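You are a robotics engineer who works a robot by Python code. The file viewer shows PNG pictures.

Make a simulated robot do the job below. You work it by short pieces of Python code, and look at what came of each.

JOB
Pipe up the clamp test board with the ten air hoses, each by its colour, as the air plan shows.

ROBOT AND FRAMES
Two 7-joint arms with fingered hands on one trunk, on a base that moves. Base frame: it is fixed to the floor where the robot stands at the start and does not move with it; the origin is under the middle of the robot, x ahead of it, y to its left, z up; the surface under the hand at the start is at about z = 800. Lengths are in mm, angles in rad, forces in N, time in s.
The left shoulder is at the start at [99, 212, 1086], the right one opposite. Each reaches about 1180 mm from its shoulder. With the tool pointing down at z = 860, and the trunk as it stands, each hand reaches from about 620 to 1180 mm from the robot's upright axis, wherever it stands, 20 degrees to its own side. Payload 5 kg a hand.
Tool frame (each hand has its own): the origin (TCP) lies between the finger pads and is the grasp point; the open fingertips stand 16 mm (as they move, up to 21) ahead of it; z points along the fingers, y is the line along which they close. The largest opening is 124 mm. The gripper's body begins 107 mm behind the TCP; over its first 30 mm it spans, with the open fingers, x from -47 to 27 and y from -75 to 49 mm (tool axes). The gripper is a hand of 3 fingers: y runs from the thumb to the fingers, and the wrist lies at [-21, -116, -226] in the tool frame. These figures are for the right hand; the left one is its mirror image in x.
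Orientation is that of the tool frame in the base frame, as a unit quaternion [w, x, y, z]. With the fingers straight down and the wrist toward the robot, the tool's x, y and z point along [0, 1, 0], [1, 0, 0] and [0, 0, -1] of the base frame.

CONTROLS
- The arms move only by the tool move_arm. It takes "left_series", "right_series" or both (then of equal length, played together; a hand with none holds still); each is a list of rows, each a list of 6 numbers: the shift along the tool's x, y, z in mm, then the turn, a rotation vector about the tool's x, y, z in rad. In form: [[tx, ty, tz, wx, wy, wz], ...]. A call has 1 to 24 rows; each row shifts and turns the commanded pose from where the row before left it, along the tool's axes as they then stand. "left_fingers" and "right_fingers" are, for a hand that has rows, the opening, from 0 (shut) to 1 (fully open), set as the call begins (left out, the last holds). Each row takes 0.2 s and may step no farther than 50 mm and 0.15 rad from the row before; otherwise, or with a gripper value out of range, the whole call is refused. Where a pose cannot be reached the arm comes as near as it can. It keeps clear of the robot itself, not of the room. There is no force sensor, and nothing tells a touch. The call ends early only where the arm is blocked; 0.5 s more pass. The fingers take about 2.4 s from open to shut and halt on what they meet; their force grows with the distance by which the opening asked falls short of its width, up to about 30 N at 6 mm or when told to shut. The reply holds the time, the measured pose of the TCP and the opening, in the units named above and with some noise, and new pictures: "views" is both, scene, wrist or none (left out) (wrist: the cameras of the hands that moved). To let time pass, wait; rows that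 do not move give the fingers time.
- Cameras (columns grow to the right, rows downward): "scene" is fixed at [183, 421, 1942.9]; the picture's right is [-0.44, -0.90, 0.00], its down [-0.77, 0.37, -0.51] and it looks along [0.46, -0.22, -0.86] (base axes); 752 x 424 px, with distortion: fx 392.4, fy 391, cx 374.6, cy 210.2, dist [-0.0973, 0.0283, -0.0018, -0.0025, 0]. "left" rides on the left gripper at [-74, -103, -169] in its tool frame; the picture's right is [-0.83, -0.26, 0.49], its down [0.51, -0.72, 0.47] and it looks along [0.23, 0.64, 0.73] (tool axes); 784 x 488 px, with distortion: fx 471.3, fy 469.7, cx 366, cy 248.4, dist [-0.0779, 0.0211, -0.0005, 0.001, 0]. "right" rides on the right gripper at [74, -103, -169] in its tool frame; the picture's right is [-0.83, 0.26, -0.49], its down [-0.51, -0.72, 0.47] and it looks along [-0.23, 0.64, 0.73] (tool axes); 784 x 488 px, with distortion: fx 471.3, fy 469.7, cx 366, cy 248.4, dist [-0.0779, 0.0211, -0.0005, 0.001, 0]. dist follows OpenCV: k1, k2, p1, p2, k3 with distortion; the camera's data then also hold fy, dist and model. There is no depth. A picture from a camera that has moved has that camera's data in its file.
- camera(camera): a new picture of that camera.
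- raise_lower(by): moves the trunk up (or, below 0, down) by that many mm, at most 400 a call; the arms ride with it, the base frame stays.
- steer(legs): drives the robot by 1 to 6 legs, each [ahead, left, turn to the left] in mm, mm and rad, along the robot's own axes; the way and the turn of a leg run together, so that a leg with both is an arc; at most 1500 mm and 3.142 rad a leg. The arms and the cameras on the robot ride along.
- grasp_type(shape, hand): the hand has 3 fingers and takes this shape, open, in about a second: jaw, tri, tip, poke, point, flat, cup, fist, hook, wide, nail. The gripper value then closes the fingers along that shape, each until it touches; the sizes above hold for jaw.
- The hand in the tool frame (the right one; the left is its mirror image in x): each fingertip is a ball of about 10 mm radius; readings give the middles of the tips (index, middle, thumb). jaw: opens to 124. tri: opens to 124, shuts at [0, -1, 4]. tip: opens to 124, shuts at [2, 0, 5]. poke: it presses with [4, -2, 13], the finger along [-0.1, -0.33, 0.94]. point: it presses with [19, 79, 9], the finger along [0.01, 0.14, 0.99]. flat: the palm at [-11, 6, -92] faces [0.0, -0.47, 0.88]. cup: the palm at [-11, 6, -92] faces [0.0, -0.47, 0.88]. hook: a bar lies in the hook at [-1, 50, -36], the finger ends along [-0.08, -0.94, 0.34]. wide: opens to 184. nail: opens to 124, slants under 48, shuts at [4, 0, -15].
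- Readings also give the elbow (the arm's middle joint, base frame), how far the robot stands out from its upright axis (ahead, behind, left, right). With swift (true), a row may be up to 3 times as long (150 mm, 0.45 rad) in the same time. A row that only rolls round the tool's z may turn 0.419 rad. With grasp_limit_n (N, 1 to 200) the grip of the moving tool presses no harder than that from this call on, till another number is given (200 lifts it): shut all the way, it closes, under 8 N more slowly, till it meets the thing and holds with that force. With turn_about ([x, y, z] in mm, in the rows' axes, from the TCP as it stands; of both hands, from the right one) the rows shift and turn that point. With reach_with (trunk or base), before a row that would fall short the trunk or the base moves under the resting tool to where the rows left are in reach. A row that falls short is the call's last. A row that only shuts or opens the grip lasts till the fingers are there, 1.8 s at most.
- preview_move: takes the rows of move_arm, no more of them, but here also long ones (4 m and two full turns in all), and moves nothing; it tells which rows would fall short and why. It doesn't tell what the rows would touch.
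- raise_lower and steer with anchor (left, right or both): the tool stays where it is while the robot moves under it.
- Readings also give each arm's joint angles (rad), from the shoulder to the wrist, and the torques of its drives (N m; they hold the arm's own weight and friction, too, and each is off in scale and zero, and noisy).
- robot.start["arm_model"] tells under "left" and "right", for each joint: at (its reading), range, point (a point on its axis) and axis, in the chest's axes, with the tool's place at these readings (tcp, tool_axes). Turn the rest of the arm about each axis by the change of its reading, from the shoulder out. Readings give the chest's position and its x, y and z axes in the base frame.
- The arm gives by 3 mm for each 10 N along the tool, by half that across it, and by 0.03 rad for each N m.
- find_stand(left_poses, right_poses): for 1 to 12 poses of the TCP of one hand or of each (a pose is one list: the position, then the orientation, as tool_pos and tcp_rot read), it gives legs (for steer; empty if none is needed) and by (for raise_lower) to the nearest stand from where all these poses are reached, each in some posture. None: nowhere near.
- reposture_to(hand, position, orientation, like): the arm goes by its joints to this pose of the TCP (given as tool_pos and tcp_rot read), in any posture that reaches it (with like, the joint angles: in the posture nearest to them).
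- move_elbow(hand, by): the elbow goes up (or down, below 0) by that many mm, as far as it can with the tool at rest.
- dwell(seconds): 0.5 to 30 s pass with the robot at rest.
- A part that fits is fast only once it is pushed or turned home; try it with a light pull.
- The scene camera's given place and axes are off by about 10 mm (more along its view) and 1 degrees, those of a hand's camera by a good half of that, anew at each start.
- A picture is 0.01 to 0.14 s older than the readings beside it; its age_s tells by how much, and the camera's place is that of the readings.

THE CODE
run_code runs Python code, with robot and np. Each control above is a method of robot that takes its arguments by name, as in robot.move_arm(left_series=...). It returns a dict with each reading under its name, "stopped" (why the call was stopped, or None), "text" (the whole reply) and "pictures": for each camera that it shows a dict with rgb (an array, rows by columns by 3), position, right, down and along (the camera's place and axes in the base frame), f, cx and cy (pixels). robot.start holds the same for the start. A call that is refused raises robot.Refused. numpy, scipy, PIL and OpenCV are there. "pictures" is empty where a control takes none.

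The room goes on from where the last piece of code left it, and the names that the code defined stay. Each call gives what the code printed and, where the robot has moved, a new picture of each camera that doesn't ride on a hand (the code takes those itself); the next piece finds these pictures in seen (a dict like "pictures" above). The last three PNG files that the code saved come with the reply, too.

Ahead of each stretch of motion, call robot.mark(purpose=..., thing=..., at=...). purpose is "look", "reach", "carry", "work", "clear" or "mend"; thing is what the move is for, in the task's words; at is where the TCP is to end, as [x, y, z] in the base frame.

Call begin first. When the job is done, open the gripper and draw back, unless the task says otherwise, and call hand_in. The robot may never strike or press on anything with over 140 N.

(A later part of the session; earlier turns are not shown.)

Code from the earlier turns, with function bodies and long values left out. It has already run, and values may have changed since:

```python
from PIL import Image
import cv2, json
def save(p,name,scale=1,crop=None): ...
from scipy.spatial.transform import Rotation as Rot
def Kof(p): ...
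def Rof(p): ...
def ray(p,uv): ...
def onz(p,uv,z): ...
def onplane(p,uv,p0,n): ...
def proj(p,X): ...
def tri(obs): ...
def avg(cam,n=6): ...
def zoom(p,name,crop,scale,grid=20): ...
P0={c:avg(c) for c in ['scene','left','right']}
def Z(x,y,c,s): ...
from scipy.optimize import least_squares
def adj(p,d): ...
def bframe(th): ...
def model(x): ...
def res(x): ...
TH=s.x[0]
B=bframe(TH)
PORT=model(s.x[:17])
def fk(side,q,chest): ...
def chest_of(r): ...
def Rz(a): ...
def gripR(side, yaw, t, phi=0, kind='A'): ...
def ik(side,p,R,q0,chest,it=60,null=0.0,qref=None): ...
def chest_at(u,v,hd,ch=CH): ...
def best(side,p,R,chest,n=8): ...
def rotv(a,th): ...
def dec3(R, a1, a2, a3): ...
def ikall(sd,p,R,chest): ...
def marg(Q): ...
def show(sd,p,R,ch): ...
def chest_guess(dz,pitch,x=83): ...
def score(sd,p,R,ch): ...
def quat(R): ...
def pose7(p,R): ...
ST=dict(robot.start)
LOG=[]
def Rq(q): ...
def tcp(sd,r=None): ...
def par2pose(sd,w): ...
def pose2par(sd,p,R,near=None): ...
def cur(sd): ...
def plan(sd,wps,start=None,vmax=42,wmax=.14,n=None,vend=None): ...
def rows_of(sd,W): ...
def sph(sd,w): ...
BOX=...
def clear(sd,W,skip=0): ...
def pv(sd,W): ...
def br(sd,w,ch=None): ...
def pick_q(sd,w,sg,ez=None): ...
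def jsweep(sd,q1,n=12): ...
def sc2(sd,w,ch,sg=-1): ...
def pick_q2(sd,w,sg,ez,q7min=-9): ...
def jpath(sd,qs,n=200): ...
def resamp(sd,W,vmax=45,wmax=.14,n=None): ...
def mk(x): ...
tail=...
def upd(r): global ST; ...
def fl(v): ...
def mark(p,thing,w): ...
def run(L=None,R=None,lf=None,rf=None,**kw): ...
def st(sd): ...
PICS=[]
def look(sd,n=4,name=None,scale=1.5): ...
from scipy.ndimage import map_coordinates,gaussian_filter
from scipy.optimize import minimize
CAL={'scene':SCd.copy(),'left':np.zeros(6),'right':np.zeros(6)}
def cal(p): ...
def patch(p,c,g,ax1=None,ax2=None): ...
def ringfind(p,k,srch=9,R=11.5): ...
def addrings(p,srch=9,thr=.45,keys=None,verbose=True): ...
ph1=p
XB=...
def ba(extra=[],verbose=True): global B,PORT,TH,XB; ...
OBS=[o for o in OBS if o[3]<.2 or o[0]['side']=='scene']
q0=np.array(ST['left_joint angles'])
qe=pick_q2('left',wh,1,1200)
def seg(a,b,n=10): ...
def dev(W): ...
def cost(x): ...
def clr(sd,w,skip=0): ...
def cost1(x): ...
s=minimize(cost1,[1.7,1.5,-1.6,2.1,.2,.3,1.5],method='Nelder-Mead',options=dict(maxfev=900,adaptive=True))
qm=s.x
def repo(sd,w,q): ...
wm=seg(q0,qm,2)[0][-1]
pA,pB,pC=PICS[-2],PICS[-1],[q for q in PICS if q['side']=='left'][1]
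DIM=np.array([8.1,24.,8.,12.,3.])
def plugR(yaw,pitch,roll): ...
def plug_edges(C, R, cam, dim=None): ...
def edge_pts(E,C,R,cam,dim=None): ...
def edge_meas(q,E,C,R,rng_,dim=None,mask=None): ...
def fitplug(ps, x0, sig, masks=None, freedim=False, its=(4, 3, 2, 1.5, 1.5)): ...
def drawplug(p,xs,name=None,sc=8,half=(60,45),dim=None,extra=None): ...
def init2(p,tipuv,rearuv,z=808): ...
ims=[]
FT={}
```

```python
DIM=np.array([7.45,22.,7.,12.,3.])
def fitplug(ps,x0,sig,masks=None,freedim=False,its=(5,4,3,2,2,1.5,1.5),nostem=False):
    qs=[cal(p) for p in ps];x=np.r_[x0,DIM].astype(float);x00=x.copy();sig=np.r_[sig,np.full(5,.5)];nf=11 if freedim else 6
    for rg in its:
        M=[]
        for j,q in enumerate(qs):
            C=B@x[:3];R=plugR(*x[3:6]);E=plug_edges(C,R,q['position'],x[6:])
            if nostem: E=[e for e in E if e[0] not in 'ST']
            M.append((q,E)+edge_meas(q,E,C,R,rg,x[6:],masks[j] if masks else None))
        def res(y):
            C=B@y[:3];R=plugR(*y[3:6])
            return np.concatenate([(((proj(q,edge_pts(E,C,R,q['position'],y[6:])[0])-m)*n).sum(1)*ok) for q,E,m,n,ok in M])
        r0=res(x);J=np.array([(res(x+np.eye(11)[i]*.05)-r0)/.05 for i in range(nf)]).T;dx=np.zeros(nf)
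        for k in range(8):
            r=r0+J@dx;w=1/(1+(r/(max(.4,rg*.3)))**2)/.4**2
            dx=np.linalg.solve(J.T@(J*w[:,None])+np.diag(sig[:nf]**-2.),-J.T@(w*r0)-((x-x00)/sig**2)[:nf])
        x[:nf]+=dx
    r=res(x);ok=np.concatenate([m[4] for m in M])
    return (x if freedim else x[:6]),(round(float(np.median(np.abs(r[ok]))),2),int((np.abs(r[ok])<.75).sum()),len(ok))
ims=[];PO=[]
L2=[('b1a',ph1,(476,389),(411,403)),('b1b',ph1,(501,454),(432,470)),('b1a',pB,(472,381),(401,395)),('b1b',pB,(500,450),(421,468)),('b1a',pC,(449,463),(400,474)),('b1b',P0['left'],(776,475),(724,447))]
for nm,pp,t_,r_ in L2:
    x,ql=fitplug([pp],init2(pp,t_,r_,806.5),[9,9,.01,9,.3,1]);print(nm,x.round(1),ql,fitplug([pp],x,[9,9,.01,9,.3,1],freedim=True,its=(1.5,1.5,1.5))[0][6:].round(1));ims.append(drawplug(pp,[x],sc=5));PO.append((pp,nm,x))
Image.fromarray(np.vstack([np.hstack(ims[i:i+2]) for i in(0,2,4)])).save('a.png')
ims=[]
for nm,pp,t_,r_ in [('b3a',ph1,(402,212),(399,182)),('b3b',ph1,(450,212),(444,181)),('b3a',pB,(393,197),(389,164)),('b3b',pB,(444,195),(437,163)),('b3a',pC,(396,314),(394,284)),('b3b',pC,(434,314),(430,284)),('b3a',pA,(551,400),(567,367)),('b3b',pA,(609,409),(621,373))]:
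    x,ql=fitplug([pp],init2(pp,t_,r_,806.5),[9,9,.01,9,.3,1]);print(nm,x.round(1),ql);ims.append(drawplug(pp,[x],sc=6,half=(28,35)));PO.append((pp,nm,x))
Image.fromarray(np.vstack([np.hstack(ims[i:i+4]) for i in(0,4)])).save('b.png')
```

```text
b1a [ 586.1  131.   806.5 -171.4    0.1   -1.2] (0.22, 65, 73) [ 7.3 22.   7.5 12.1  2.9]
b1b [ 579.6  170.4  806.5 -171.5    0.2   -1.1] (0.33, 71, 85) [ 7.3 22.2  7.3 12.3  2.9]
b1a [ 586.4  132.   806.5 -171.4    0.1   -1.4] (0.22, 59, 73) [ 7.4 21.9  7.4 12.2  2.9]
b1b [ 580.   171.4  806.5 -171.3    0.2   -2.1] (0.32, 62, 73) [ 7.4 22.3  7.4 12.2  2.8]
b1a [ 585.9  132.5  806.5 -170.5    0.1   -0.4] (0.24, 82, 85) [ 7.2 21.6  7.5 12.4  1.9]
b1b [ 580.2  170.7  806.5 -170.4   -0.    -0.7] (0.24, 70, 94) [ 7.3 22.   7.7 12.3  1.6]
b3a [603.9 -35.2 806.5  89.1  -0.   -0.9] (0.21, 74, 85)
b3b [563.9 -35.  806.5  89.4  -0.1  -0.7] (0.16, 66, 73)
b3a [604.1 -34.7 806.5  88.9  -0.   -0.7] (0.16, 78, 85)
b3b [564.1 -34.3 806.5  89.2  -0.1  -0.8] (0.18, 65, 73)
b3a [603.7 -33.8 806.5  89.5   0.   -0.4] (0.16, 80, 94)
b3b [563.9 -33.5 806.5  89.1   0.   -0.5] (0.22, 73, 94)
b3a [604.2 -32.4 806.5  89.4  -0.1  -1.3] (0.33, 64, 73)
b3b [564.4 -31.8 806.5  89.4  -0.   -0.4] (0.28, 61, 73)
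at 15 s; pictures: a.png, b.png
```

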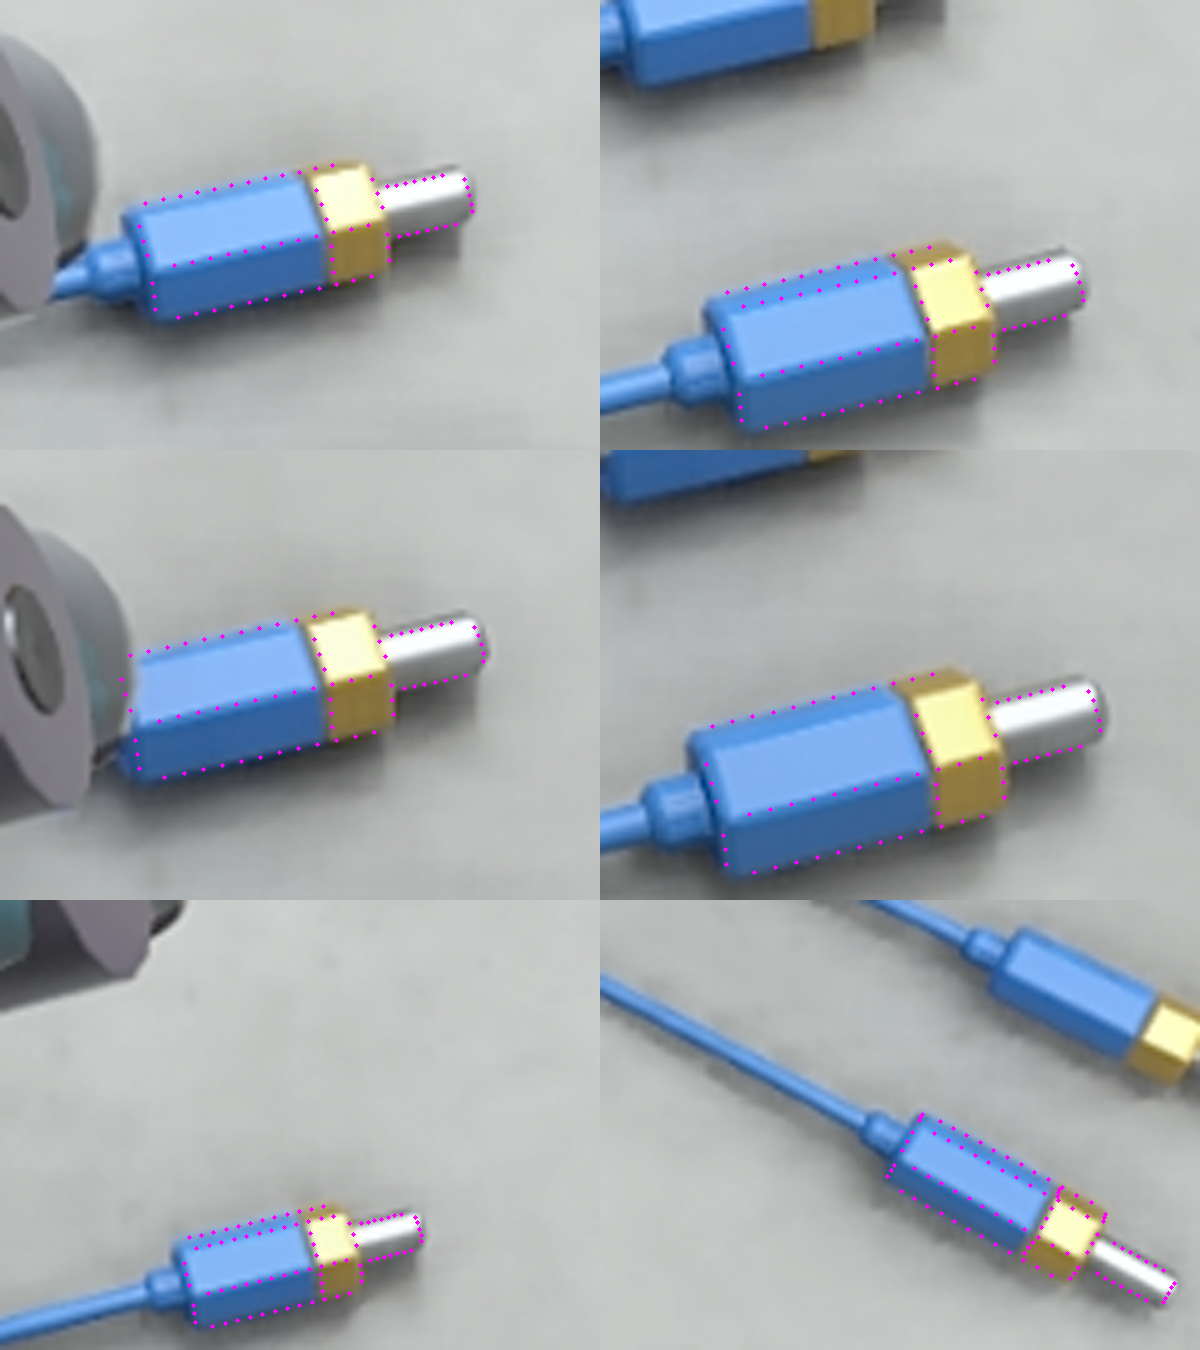

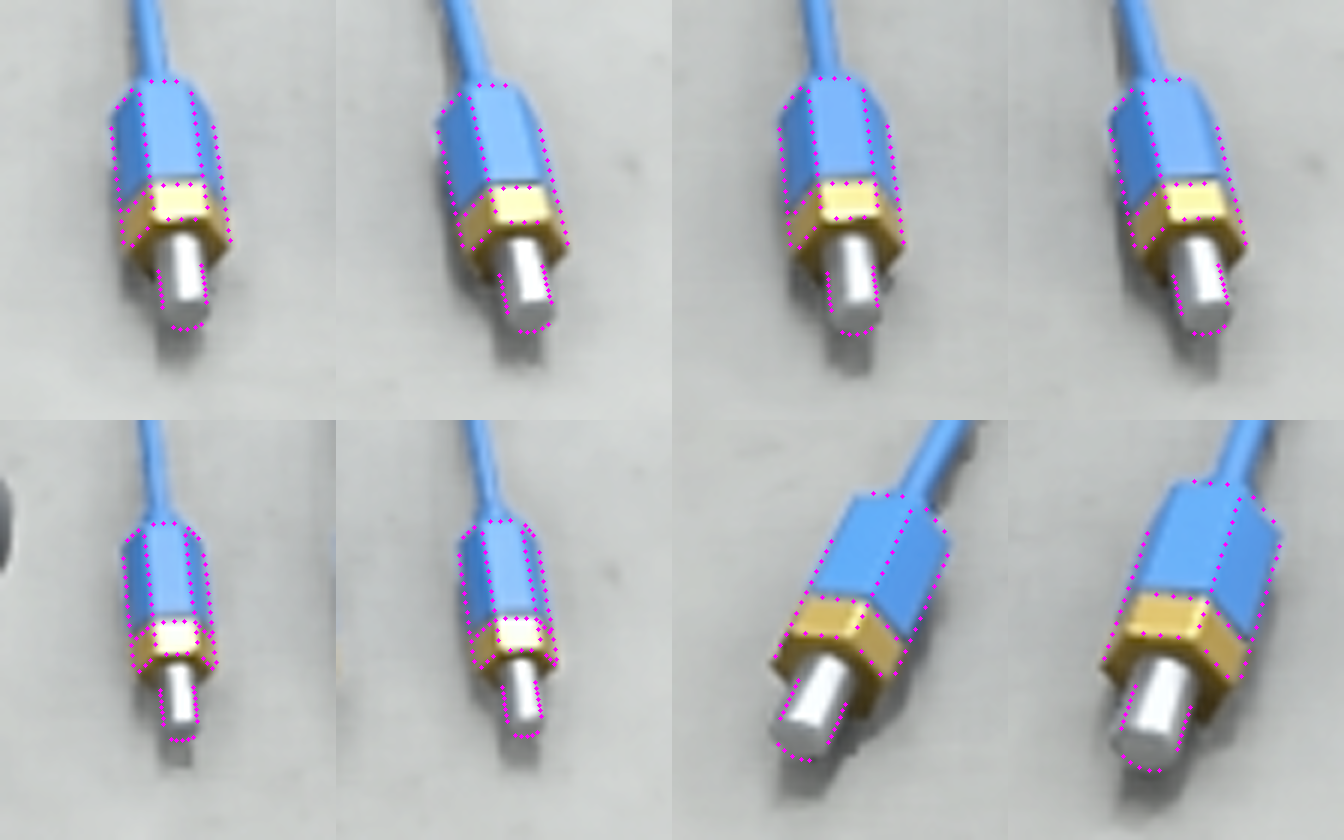

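```python
DIM=np.array([7.4,22.,7.35,12.15,2.95])
PTS={};ZP=806.5
def addplug(p,nm,x):
    X=B@x[:3]-plugR(*x[3:6])[:,0]*7;PTS.setdefault(nm,X[:2].copy());OBS.append((p,nm,proj(cal(p),X)[0],0))
for pp,nm,x in PO: addplug(pp,nm,x)
def mount(sd):
    M=[]
    for q in [P0[sd]]+[q for q in PICS if q['side']==sd]:
        pp,RR=tcp(sd,q['st']);M.append((RR.T@(q['position']-pp),Rot.from_matrix(Rof(q)@RR).as_quat()))
    return np.mean([m[0] for m in M],0),Rot.from_quat([m[1] for m in M]).mean().as_matrix(),np.array([m[0] for m in M])
MT={sd:mount(sd) for sd in('left','right')};print(MT['left'][2],MT['right'][2])
def fromtcp(q):
    if q['side']=='scene': return q
    pp,RR=tcp(q['side'],q['st']);m=MT[q['side']];o=dict(q);o['position']=pp+RR@m[0];o['right'],o['down'],o['along']=m[1]@RR.T;return o
def fproj(p,d1,d2,X):
    R0=Rof(p);R1=Rot.from_rotvec(d1[3:]).as_matrix()@R0;c=p['position']+R0.T@d1[:3]+R1.T@d2[:3];R2=Rot.from_rotvec(d2[3:]).as_matrix()@R1
    Y=(X-c)@R2.T;x=Y[:,0]/Y[:,2];y=Y[:,1]/Y[:,2];k1,k2,p1,p2,_=p['dist'];r2=x*x+y*y;f=1+k1*r2+k2*r2*r2
    return np.c_[p['f']*(x*f+2*p1*x*y+p2*(r2+2*x*x))+p['cx'],p['fy']*(y*f+p1*(r2+2*y*y)+2*p2*x*y)+p['cy']]
def ba(verbose=1,src=None,commit=True,sp0=.3,sr0=.001):
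    global XB,TH,B,PORT,ZP
    pics=[]
    for o in OBS:
        if not any(o[0] is q for q in pics): pics.append(o[0])
    G=[[o for o in OBS if o[0] is q] for q in pics];sides=['scene','left','right'];pk=list(PTS);n0=36+2*len(pk)
    pq=[src(q) if src else q for q in pics];UV=[np.array([o[2] for o in g]) for g in G]
    sg=np.r_[[8]*3,[.012]*3,([4]*3+[.007]*3)*2];se=np.r_[[sp0]*3,[sr0]*3]
    def pts(x):
        M=model(x[:17]);M.update({k:np.r_[x[36+2*i:38+2*i],x[35]] for i,k in enumerate(pk)});return M
    def res(x,parts=False):
        M=pts(x);r=[x[17:35]/sg,x[12:17]-[x[2],x[2],0,0,0],[(x[35]-806.5)/3,(x[5]-40)/.05,(x[3]-x[2]-60)/.1]];pp=[]
        for j,(q,g) in enumerate(zip(pq,G)):
            i=sides.index(q['side']);e=x[n0+6*j:n0+6+6*j]
            rr=fproj(q,x[17+6*i:23+6*i],e,np.array([M[o[1]] for o in g]))-UV[j];pp.append(rr)
            r+=[rr.ravel()/(.35 if i==0 else .25),e/se]
        return pp if parts else np.concatenate(r)
    x0=np.r_[XB,CAL['scene'],CAL['left'],CAL['right'],ZP,np.ravel([PTS[k] for k in pk]),np.zeros(6*len(pics))]
    s=least_squares(res,x0,x_scale='jac',loss='soft_l1',f_scale=2,max_nfev=15);x=s.x
    if commit:
        XB=x[:17];ZP=x[35]
        for i,c in enumerate(sides): CAL[c]=x[17+6*i:23+6*i]
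        for i,k in enumerate(pk): PTS[k]=x[36+2*i:38+2*i]
        TH=XB[0];B=bframe(TH);PORT=model(XB)
    if verbose:
        sd=np.sqrt(np.diag(np.linalg.inv(s.jac.T@s.jac)))
        print('th',np.degrees(x[0]).round(2),x[1:17].round(1),'zp',x[35].round(1),'sd',sd[[1,2,4,35]].round(1));print([(x[17+6*i:20+6*i].round(1),(x[20+6*i:23+6*i]*1000).round(1)) for i in range(3)],'cost',round(s.cost,1),len(s.fun))
    if verbose>1:
        for j,(q,rr) in enumerate(zip(pics,res(x,True))): print(' ',q['side'],len(rr),np.sqrt((rr**2).mean()).round(2),x[n0+6*j:n0+3+6*j].round(1),(x[n0+3+6*j:n0+6+6*j]*1000).round(1))
ba(2,fromtcp,False);ba(2)
q=cal(pB);pp,RR=tcp('left',pB['st'])
im=zoom(pB,'a.png',(300,230,440,440),5,10)
for t_ in ST['left_fingertips']: print(proj(q,pp+RR@np.array(t_)),10*471/np.linalg.norm(pp+RR@np.array(t_)-q['position']))
```

```text
[[ -74.7   -102.5   -167.8  ]
 [ -74.24  -101.235 -167.517]
 [ -74.027 -104.743 -167.707]
 [ -73.668 -104.272 -168.306]
 [ -74.254 -104.284 -168.289]] [[  72.7   -101.3   -169.2  ]
 [  74.549 -102.138 -169.279]
 [  73.515 -102.705 -168.544]]
th 21.2 [ 880.6  874.9  934.9  -92.6   40.   131.6   46.8 -351.9 -436.6  224.7 -529.3  875.   875.1    0.1    0.1    0.1] zp 806.5 sd [0.9 1.  1.2 0.9]
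[(array([ -4.1,   3.1, -14.7]), array([ -0.1,  -2.3, -12.9])), (array([-0.3,  6.5, -4. ]), array([ 8.9, -4.9, -1. ])), (array([ 0.6,  6.3, -6.8]), array([-0.4, -9.8, -9.6]))] cost 82.8 256
  left 14 0.25 [ 0.  -0.   0.1] [-0.8 -0.1 -0.8]
  right 13 0.32 [0.3 0.  0. ] [ 0.2 -1.4  0.3]
  right 6 0.21 [-0.1 -0.1 -0.2] [-0.7  1.3  0.1]
  scene 11 0.22 [-0.  0. -0.] [-0.  -0.  -0.1]
  left 10 0.27 [-0.2 -0.1  1. ] [ 0.8 -0.9 -0.5]
  left 4 0.1 [-0.2  0.1  0. ] [ 1.   1.2 -1. ]
  right 9 0.28 [-0.2  0.1  0.1] [ 0.4  0.1 -0.5]
  left 13 0.18 [ 0.2 -0.1 -0.2] [ 0.5 -0.6  0.9]
  left 8 0.14 [ 0.3  0.1 -0.8] [-0.9  1.1  1.7]
th 21.27 [ 881.1  874.2  934.2  -93.2   40.   130.9   46.  -352.1 -436.8  223.6 -529.4  874.2  874.5    0.1   -0.1    0.1] zp 805.7 sd [0.9 1.  1.2 0.9]
[(array([ -3.7,   2.9, -13. ]), array([  0.2,  -1.4, -11.9])), (array([-0.4,  6.8, -3. ]), array([ 9.5, -3.7,  0.2])), (array([-0.8,  4.9, -5.6]), array([  0.9, -10.2,  -8.2]))] cost 77.0 256
  left 14 0.25 [ 0.1  0.1 -0.1] [ 0.1 -1.4 -0.6]
  right 13 0.32 [-0.1 -0.1 -0.2] [-0.5  1.  -0.5]
  right 6 0.21 [ 0.1  0.1 -0.1] [ 0.8 -0.1 -0.3]
  scene 11 0.22 [-0.  0. -0.] [ 0.  -0.  -0.1]
  left 10 0.25 [-0.2  0.5 -0.7] [0.9 0.7 0.4]
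  left 4 0.12 [-0.1 -0.2  0.4] [-1.   0.2 -1.2]
  right 9 0.28 [-0.1  0.   0.2] [-0.2 -1.   0.6]
  left 13 0.19 [ 0.2 -0.5  0.1] [-0.2 -0.1  1.2]
  left 8 0.13 [0.  0.1 0.1] [0.3 0.4 0.2]
[[345.262 279.517]] 20.256196590272666
[[242.28  293.461]] 26.816808207621555
[[371.743 381.957]] 23.148391536686113
at 15 s; pictures: a.png
```

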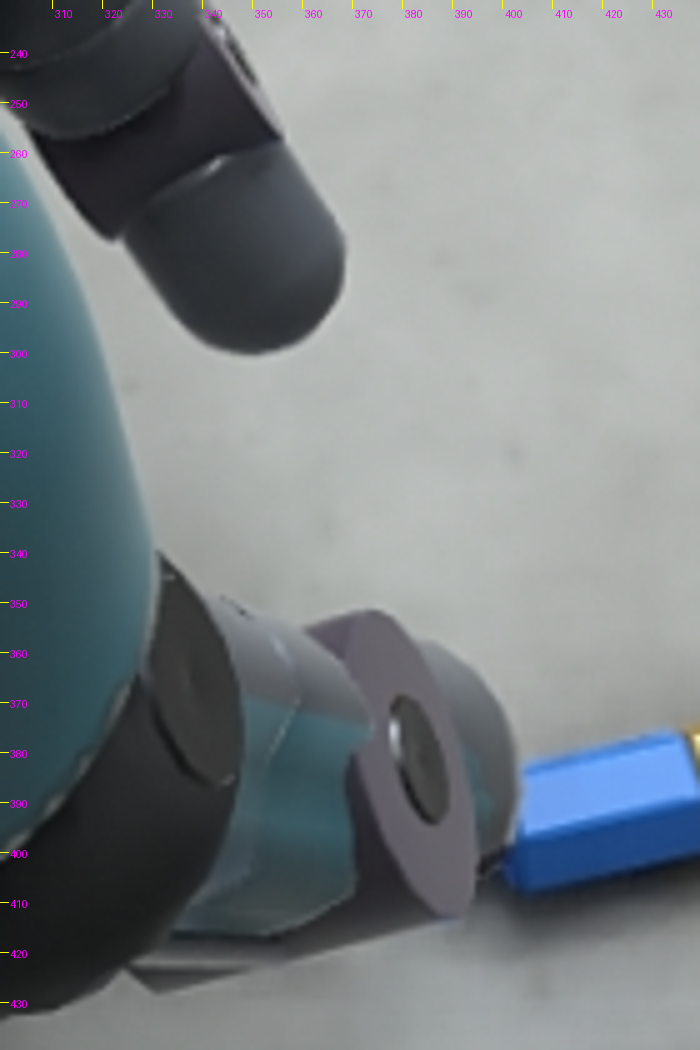

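```python
NOM={'left':np.array([-74,-103,-169.]),'right':np.array([74,-103,-169.])}
MT={sd:((mount(sd)[0]+NOM[sd])/2,mount(sd)[1]) for sd in NOM}
TIPOBS={'left':[([-1.1,27.8,5.4],(349.2,280.8))],'right':[]}
def toolcam(sd):
    o={k:P0[sd][k] for k in('f','fy','cx','cy','dist')};o['position']=MT[sd][0];o['right'],o['down'],o['along']=MT[sd][1];return o
import inspect
_ls=least_squares
def ba(verbose=1,src=None,commit=True,sp0=.5,sr0=.001):
    global XB,TH,B,PORT,ZP
    pics=[]
    for o in OBS:
        if not any(o[0] is q for q in pics): pics.append(o[0])
    G=[[o for o in OBS if o[0] is q] for q in pics];sides=['scene','left','right'];pk=list(PTS);n0=36+2*len(pk)
    pq=[src(q) if src else q for q in pics];UV=[np.array([o[2] for o in g]) for g in G]
    sg=np.r_[[8]*3,[.012]*3,([4]*3+[.007]*3)*2];se=np.r_[[sp0]*3,[sr0]*3];tc={s_:toolcam(s_) for s_ in NOM}
    def pts(x):
        M=model(x[:17]);M.update({k:np.r_[x[36+2*i:38+2*i],x[35]] for i,k in enumerate(pk)});return M
    def res(x,parts=False):
        M=pts(x);r=[x[17:35]/sg,x[12:17]-[x[2],x[2],0,0,0],[(x[35]-806.5)/3,(x[5]-40)/.05,(x[3]-x[2]-60)/.1]];pp=[]
        for i in (1,2):
            for X,uv in TIPOBS[sides[i]]: r.append((fproj(tc[sides[i]],x[17+6*i:23+6*i],np.zeros(6),np.array([X]))[0]-uv)/1.)
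        for j,(q,g) in enumerate(zip(pq,G)):
            i=sides.index(q['side']);e=x[n0+6*j:n0+6+6*j]
            rr=fproj(q,x[17+6*i:23+6*i],e,np.array([M[o[1]] for o in g]))-UV[j];pp.append(rr)
            r+=[rr.ravel()/(.35 if i==0 else .25),e/se]
        return pp if parts else np.concatenate(r)
    x0=np.r_[XB,CAL['scene'],CAL['left'],CAL['right'],ZP,np.ravel([PTS[k] for k in pk]),np.zeros(6*len(pics))]
    s=least_squares(res,x0,x_scale='jac',loss='soft_l1',f_scale=2,max_nfev=15);x=s.x
    if commit:
        XB=x[:17];ZP=x[35]
        for i,c in enumerate(sides): CAL[c]=x[17+6*i:23+6*i]
        for i,k in enumerate(pk): PTS[k]=x[36+2*i:38+2*i]
        TH=XB[0];B=bframe(TH);PORT=model(XB)
    if verbose:
        sd=np.sqrt(np.diag(np.linalg.inv(s.jac.T@s.jac)))
        print('th',np.degrees(x[0]).round(2),x[1:17].round(1),'zp',x[35].round(1),'sd',sd[[1,2,4,35]].round(1));print([(x[17+6*i:20+6*i].round(1),(x[20+6*i:23+6*i]*1000).round(1)) for i in range(3)],'cost',round(s.cost,1),len(s.fun))
    if verbose>1:
        for j,(q,rr) in enumerate(zip(pics,res(x,True))): print(' ',q['side'],len(rr),np.sqrt((rr**2).mean()).round(2),x[n0+6*j:n0+3+6*j].round(1),(x[n0+3+6*j:n0+6+6*j]*1000).round(1))
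ba(1)
def vtcp(p):
    m=MT[p['side']];RR=Rof(p).T@m[1];U,_,Vt=np.linalg.svd(RR);RR=U@Vt;return p['position']-RR@m[0],RR
def vis(p,near=None): return pose2par(p['side'],*vtcp(p),near)
print(vis(pB),cur('left'),proj(adj(toolcam('left'),CAL['left']),np.array(ST['left_fingertips'])))
xa,ql=fitplug([pB],init2(pB,(472,381),(401,395),ZP),[9,9,.01,9,.3,1]);print(xa,ql)
xb,ql=fitplug([pB],init2(pB,(500,450),(421,468),ZP),[9,9,.01,9,.3,1]);print(xb,ql)
```

```text
th 21.32 [ 882.3  874.9  934.8  -93.9   40.   130.3   45.5 -352.8 -437.5  223.2 -530.2  874.9  875.1    0.    -0.1    0. ] zp 805.9 sd [0.8 0.8 1.3 0.8]
[(array([ -3.7,   2.6, -13.4]), array([ -0.3,  -0.7, -11.3])), (array([-1.3,  6.3, -3.4]), array([ 9.6, -2.7,  0.9])), (array([-0.4,  3.6, -5.2]), array([ 0.3, -9.5, -7.7]))] cost 71.7 258
[ 640.222  128.907  875.031 -168.001   29.865    0.159] [ 640.662  128.41   874.8   -168.099   29.779    0.306] [[348.32  280.727]
 [246.239 295.769]
 [375.443 383.603]]
[ 587.825  129.688  805.878 -171.315    0.032   -1.188] (0.18, 60, 73)
[ 581.363  169.265  805.878 -171.449    0.092   -1.651] (0.34, 66, 73)
at 15 s; pictures: none, as the robot has not moved
```

```python
def pickpose(sd,x,t=30,s=17,lat=0,h=3.7):
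    a=np.array([np.cos(np.radians(x[3])),np.sin(np.radians(x[3])),0]);l=np.array([-a[1],a[0],0])
    c=np.r_[x[:2],ZP+h]-a*s+l*lat;zt=B.T@gripR(sd,x[3],t)[:,2]
    return np.r_[c-4.6*zt,x[3],t,0]
wp=pickpose('left',xa,lat=.7);print(wp)
W=plan('left',[wp+[0,0,25,0,0,0],wp],start=vis(pB),vend=6);print(len(W))
mark('reach','blue hose, first plug (valve 4 to clamp 6)',wp)
r=run(L=W,lf=.19);st('left')
p=look('left',name='l.png');print(vis(p))
x,ql=fitplug([p],xa,[3,3,.01,3,.3,1]);print(x,ql);drawplug(p,[x],'a.png',7,(80,70))
```

```text
[ 607.009  131.91   813.562 -171.315   30.       0.   ]
5
["left joints allow a turn about the tool's z of: [5.585, -0.349]"]
left [ 608.6  130.1  815.5 -171.3   30.2    0.1] open 23.2 tips [[-1.9, 20.9, 4.9], [13.5, -3.7, -57.2], [-0.9, -18.7, 3.3]] 
  q [1.585, 1.347, -1.525, 1.801, -0.885, 1.011, 2.34] elbow [ 432.  552. 1169.] tq [22.88, 10.76, 9.95, 2.01, -0.05, 0.07, 0.02] t 15.8
[ 609.192  129.53   815.866 -171.23    30.238    0.157]
[ 588.116  129.188  805.878 -170.885    0.031   -1.825] (0.3, 45, 73)
at 16 s; pictures: scene, l.png, a.png
```

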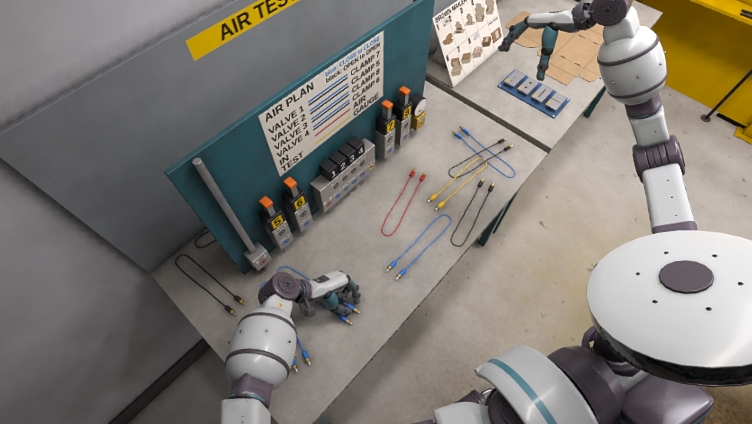

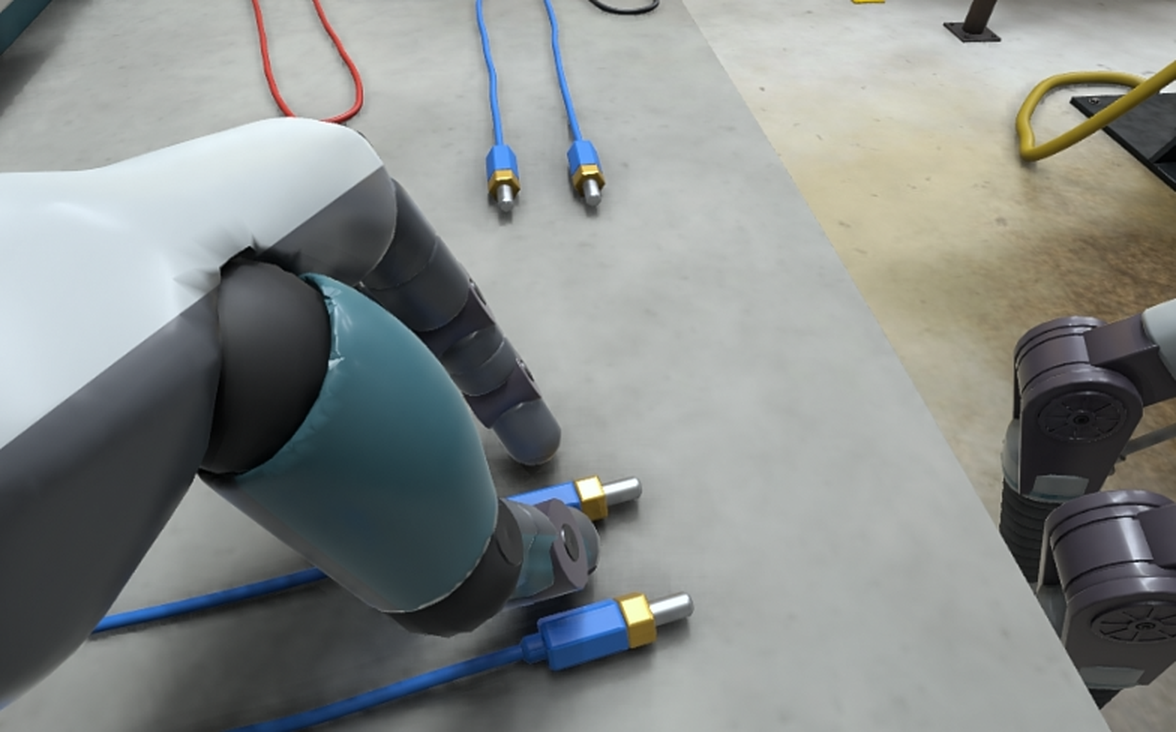

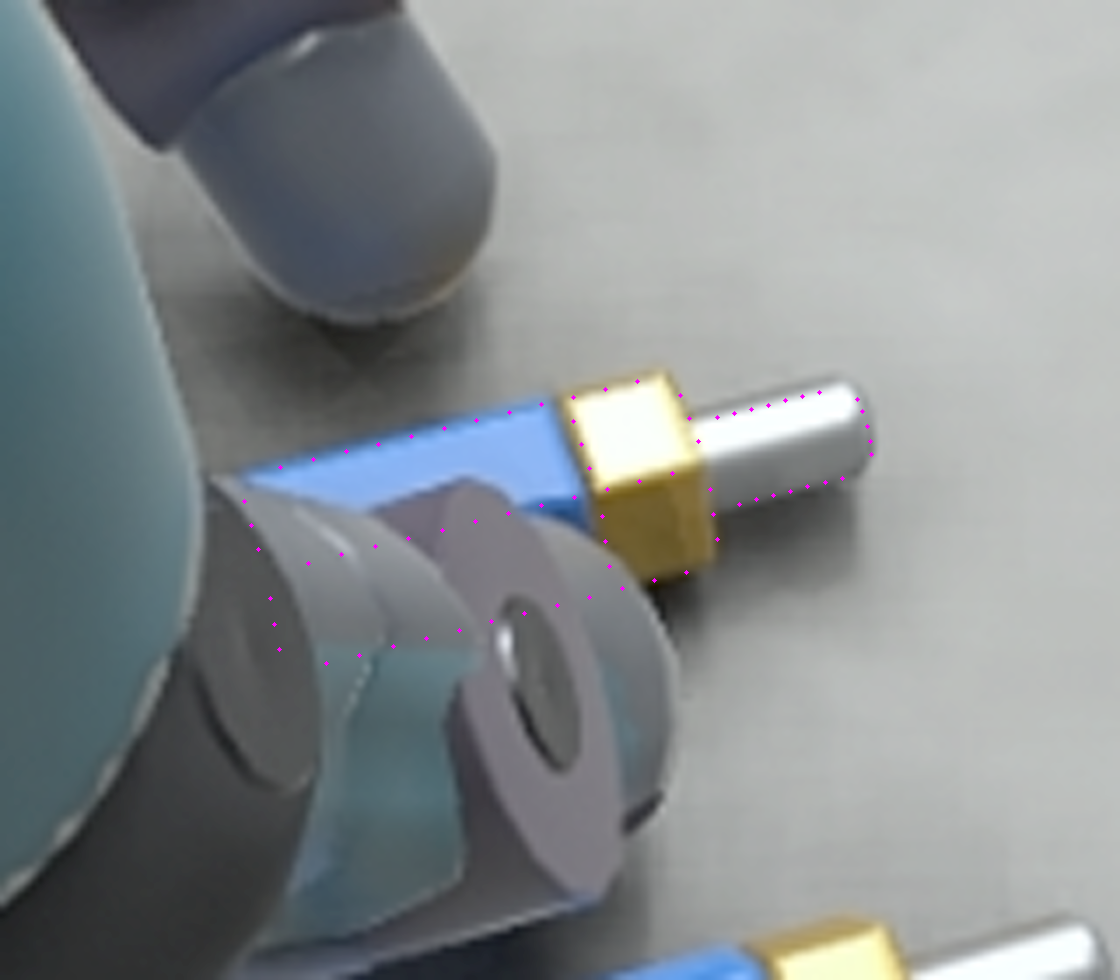

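```python
p=look('left');print(vis(p))
r=upd(robot.dwell(seconds=.5));st('left');p=look('left');print(vis(p))
x,ql=fitplug([p],xa,[3,3,.01,3,.3,1]);print(x,ql)
```

```text
[ 609.192  129.53   815.866 -171.23    30.238    0.157]
left [ 608.6  129.6  816.  -171.3   30.2    0.1] open 24.4 tips [[-1.9, 20.9, 4.9], [13.5, -3.7, -57.2], [-0.9, -21.5, 3.1]] 
  q [1.587, 1.347, -1.525, 1.803, -0.887, 1.011, 2.342] elbow [ 432.  552. 1169.] tq [22.07, 11.29, 9.48, 1.35, -0.87, 0.21, -0.16] t 16.3
[ 609.267  129.001  815.124 -171.21    30.087    0.15 ]
[ 588.317  129.912  805.878 -170.92     0.019   -1.777] (0.32, 45, 73)
at 16 s; pictures: scene
```

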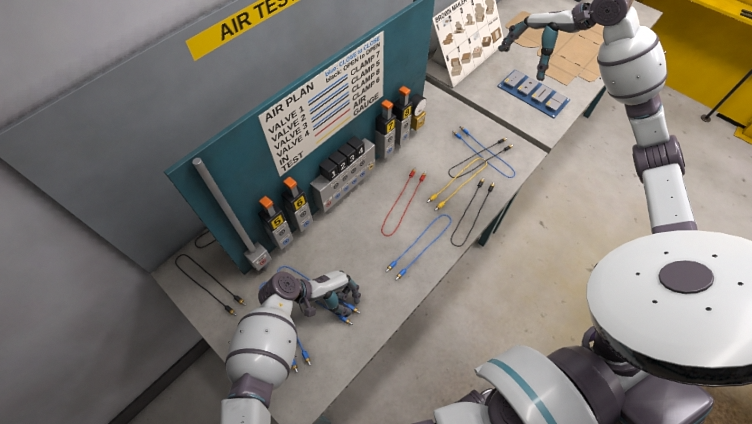

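```python
def force(sd,a,b):
    p_,R_,pts,axs=fk(sd,np.array(b[sd+'_joint angles']),chest_of(b));J=np.cross(axs,p_-pts)/1000
    d=np.array(b[sd+'_joint torques'])-np.array(a[sd+'_joint torques']);w=1/np.array([1.5,1.5,1,1,.4,.3,.2])
    F=np.linalg.lstsq(J*w[:,None],-d*w,rcond=None)[0];return (B.T@F).round(1),(d+J@F).round(1)
print(force('left',pB['st'],ST))
for l in LOG: print(l['time'],l['left_joint torques'])
```

```text
(array([ 2. , -3.1, 11.3]), array([-0.8,  0.7,  0.8,  1.1, -0.2, -0. , -0.1]))
0.9 [16.63, 25.33, 12.51, -3.81, -0.53, 0.71, 0.36]
5.0 [26.38, 21.41, 13.59, 3.28, 1.51, 0.31, 0.33]
7.4 [30.12, 19.9, 12.96, 4.27, 1.66, 0.32, 0.37]
11.1 [15.54, 20.93, 10.85, 2.44, 1.43, 0.91, -0.17]
14.5 [29.12, 9.68, 14.53, 1.88, 1.5, -0.25, 0.36]
15.8 [22.88, 10.76, 9.95, 2.01, -0.05, 0.07, 0.02]
16.3 [22.07, 11.29, 9.48, 1.35, -0.87, 0.21, -0.16]
at 16 s; pictures: none, as the robot has not moved
```

```python
def rel(sd,steps,f=None,**kw):
    w=cur(sd);W=[w]
    for s_ in steps: W.append(W[-1]+np.r_[s_,np.zeros(6-len(s_))])
    return run(L=np.array(W),lf=f,**kw) if sd=='left' else run(R=np.array(W),rf=f,**kw)
r=rel('left',[[0,0,1.5],[0,0,0],[0,0,0],[0,0,0],[0,0,0]],0);st('left');print(force('left',pB['st'],ST))
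pG=look('left',name='l.png');print(vis(pG))
x,ql=fitplug([pG],xa,[3,3,.01,3,2,8]);print(x,ql);drawplug(pG,[x],'a.png',7,(80,70))
```

```text
["left joints allow a turn about the tool's z of: [5.585, -0.349]"]
left [ 608.6  131.2  817.8 -171.2   30.4    0.3] open 2.2 tips [[-3.0, 12.4, 6.5], [13.0, -4.3, -58.7], [-1.3, -13.6, 3.3]] 
  q [1.587, 1.351, -1.524, 1.805, -0.887, 1.012, 2.342] elbow [ 428.  552. 1170.] tq [24.76, 10.31, 12.08, 2.1, 0.54, -0.36, -0.01] t 17.8
(array([0.8, 0. , 6.6]), array([-1.1,  1.1,  0.5,  0.8,  0. , -0.1, -0.2]))
[ 608.897  131.825  817.565 -171.22    30.311    0.172]
[ 588.557  130.135  805.878 -174.445   -2.939  -16.125] (0.61, 32, 85)
at 18 s; pictures: scene, l.png, a.png
```

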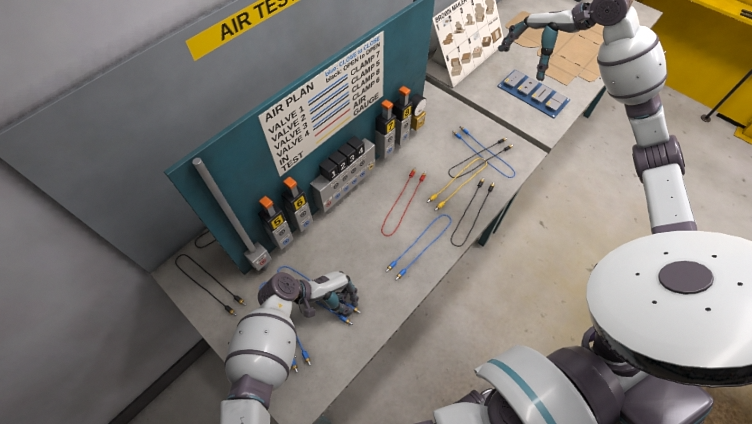

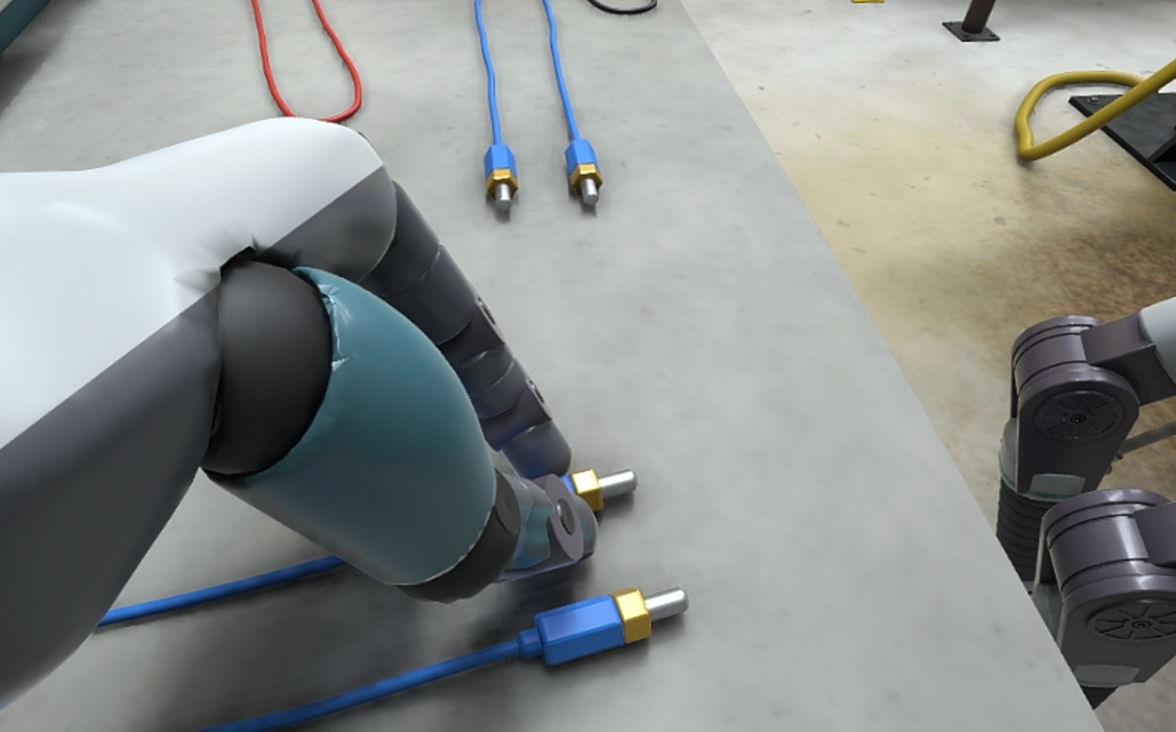

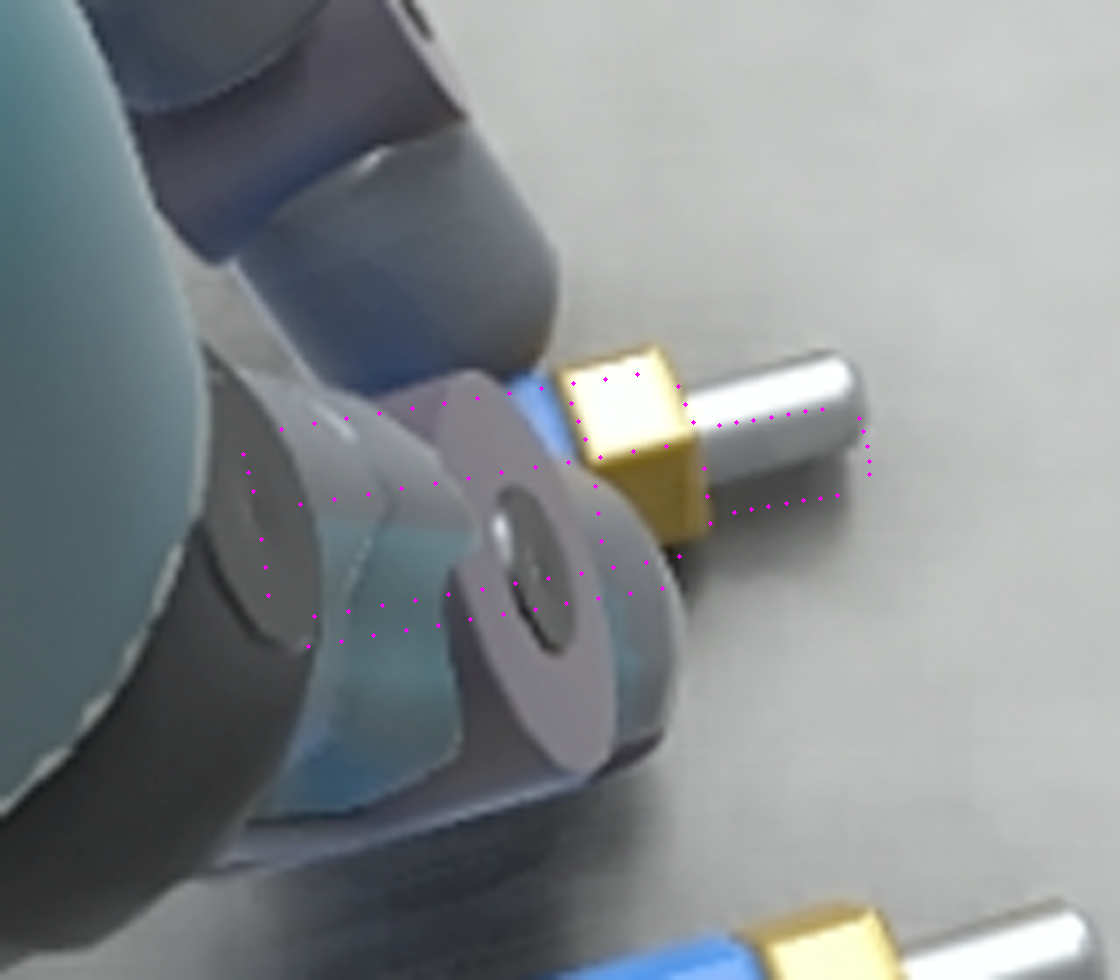

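```python
w=cur('left');W=plan('left',[w+[0,0,20,0,0,0],w+[8,1,48,0,-7,0]])
mark('mend','blue hose, first plug (valve 4 to clamp 6)',W[-1])
r=run(L=W,lf=.19);r=upd(robot.grasp_type(shape='nail',hand='left'));st('left')
p=look('left',name='l.png');print(vis(p))
xa,ql=fitplug([p],xa,[3,3,.01,3,.3,1]);print(xa,ql)
```

```text
["left joints allow a turn about the tool's z of: [5.585, -0.349]"]
left [ 612.6  134.   863.7 -171.3   23.3   -0.2] open 116.6 tips [[-1.5, 68.8, 3.7], [13.4, -3.7, -56.5], [0.4, -70.3, 3.0]] 
  q [1.635, 1.419, -1.477, 1.909, -0.976, 0.99, 2.407] elbow [ 411.  570. 1189.] tq [25.47, 9.98, 14.11, 1.91, 1.45, -0.32, 0.32] t 19.9
[ 614.753  133.182  862.143 -171.276   23.409   -0.207]
[ 590.219  127.535  805.878 -172.622    0.072   -1.085] (0.2, 62, 73)
at 20 s; pictures: scene, l.png
```

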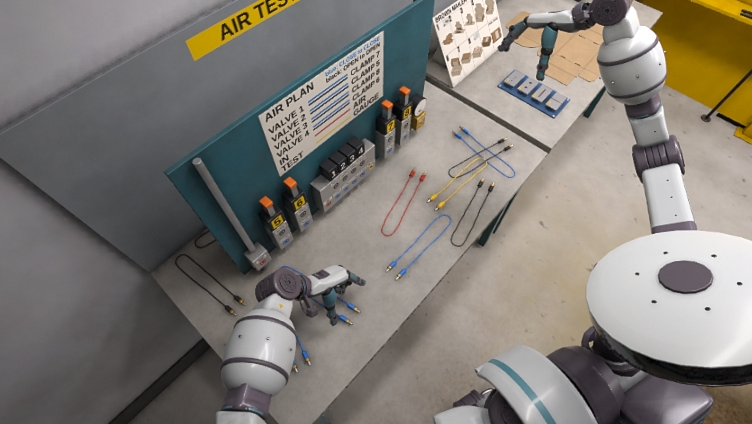

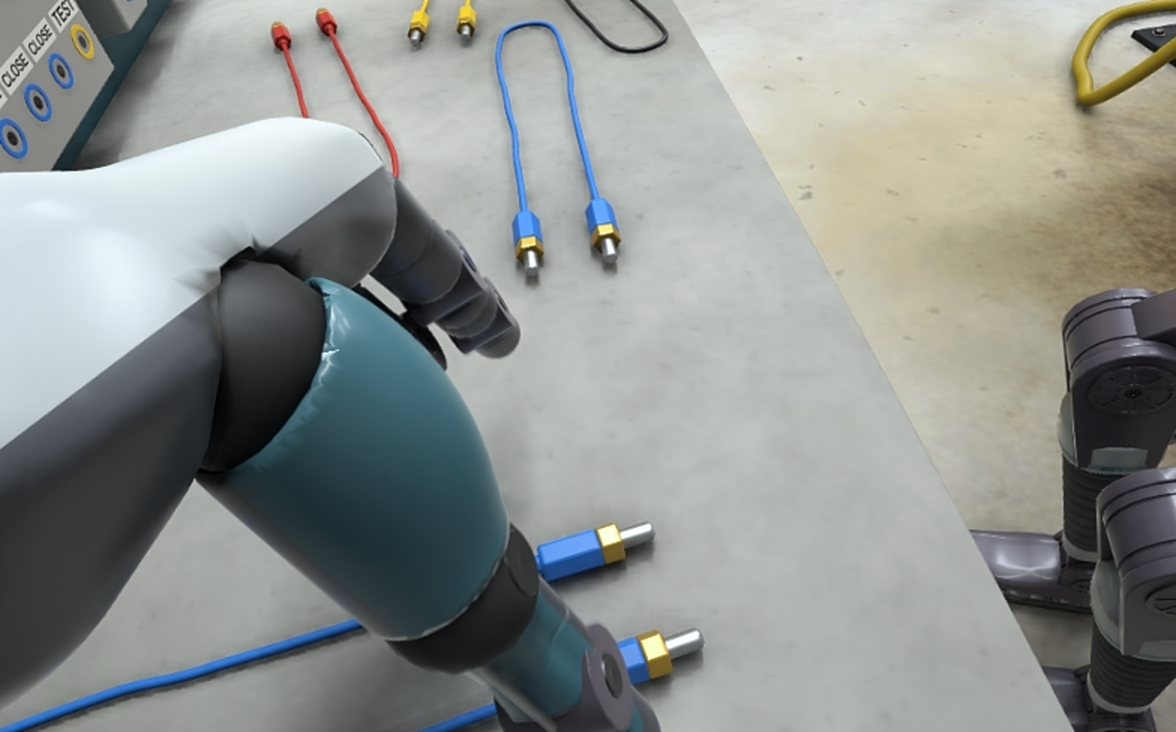

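```python
W=plan('left',[[610,130,838,-172.5,23,0]],n=10)
mark('reach','blue hose, first plug (valve 4 to clamp 6)',[602,130,800])
r=run(L=W,lf=.19);st('left')
p=look('left',name='l.png');print(vis(p))
xa,ql=fitplug([p],xa,[3,3,.01,3,.3,1]);print(xa,ql);zoom(p,'a.png',(250,200,450,440),5,10)
print(proj(adj(toolcam('left'),CAL['left']),np.array(ST['left_fingertips'])))
```

```text
["left joints allow a turn about the tool's z of: [5.585, -0.349]"]
left [ 611.8  129.7  837.3 -172.3   23.1    0.1] open 23.9 tips [[-4.7, 19.9, -15.3], [13.2, -4.4, -58.1], [-3.7, -22.8, -17.5]] 
  q [1.677, 1.396, -1.562, 1.895, -0.979, 0.958, 2.374] elbow [ 420.  565. 1184.] tq [25.74, 9.5, 13.79, 2.03, 1.29, -0.34, 0.27] t 22.7
[ 613.315  131.18   838.219 -172.234   22.967    0.147]
[ 589.809  128.766  805.878 -172.895    0.093   -1.042] (0.35, 47, 73)
[[335.203 271.288]
 [245.388 295.931]
 [354.591 353.269]]
at 23 s; pictures: scene, l.png, a.png
```

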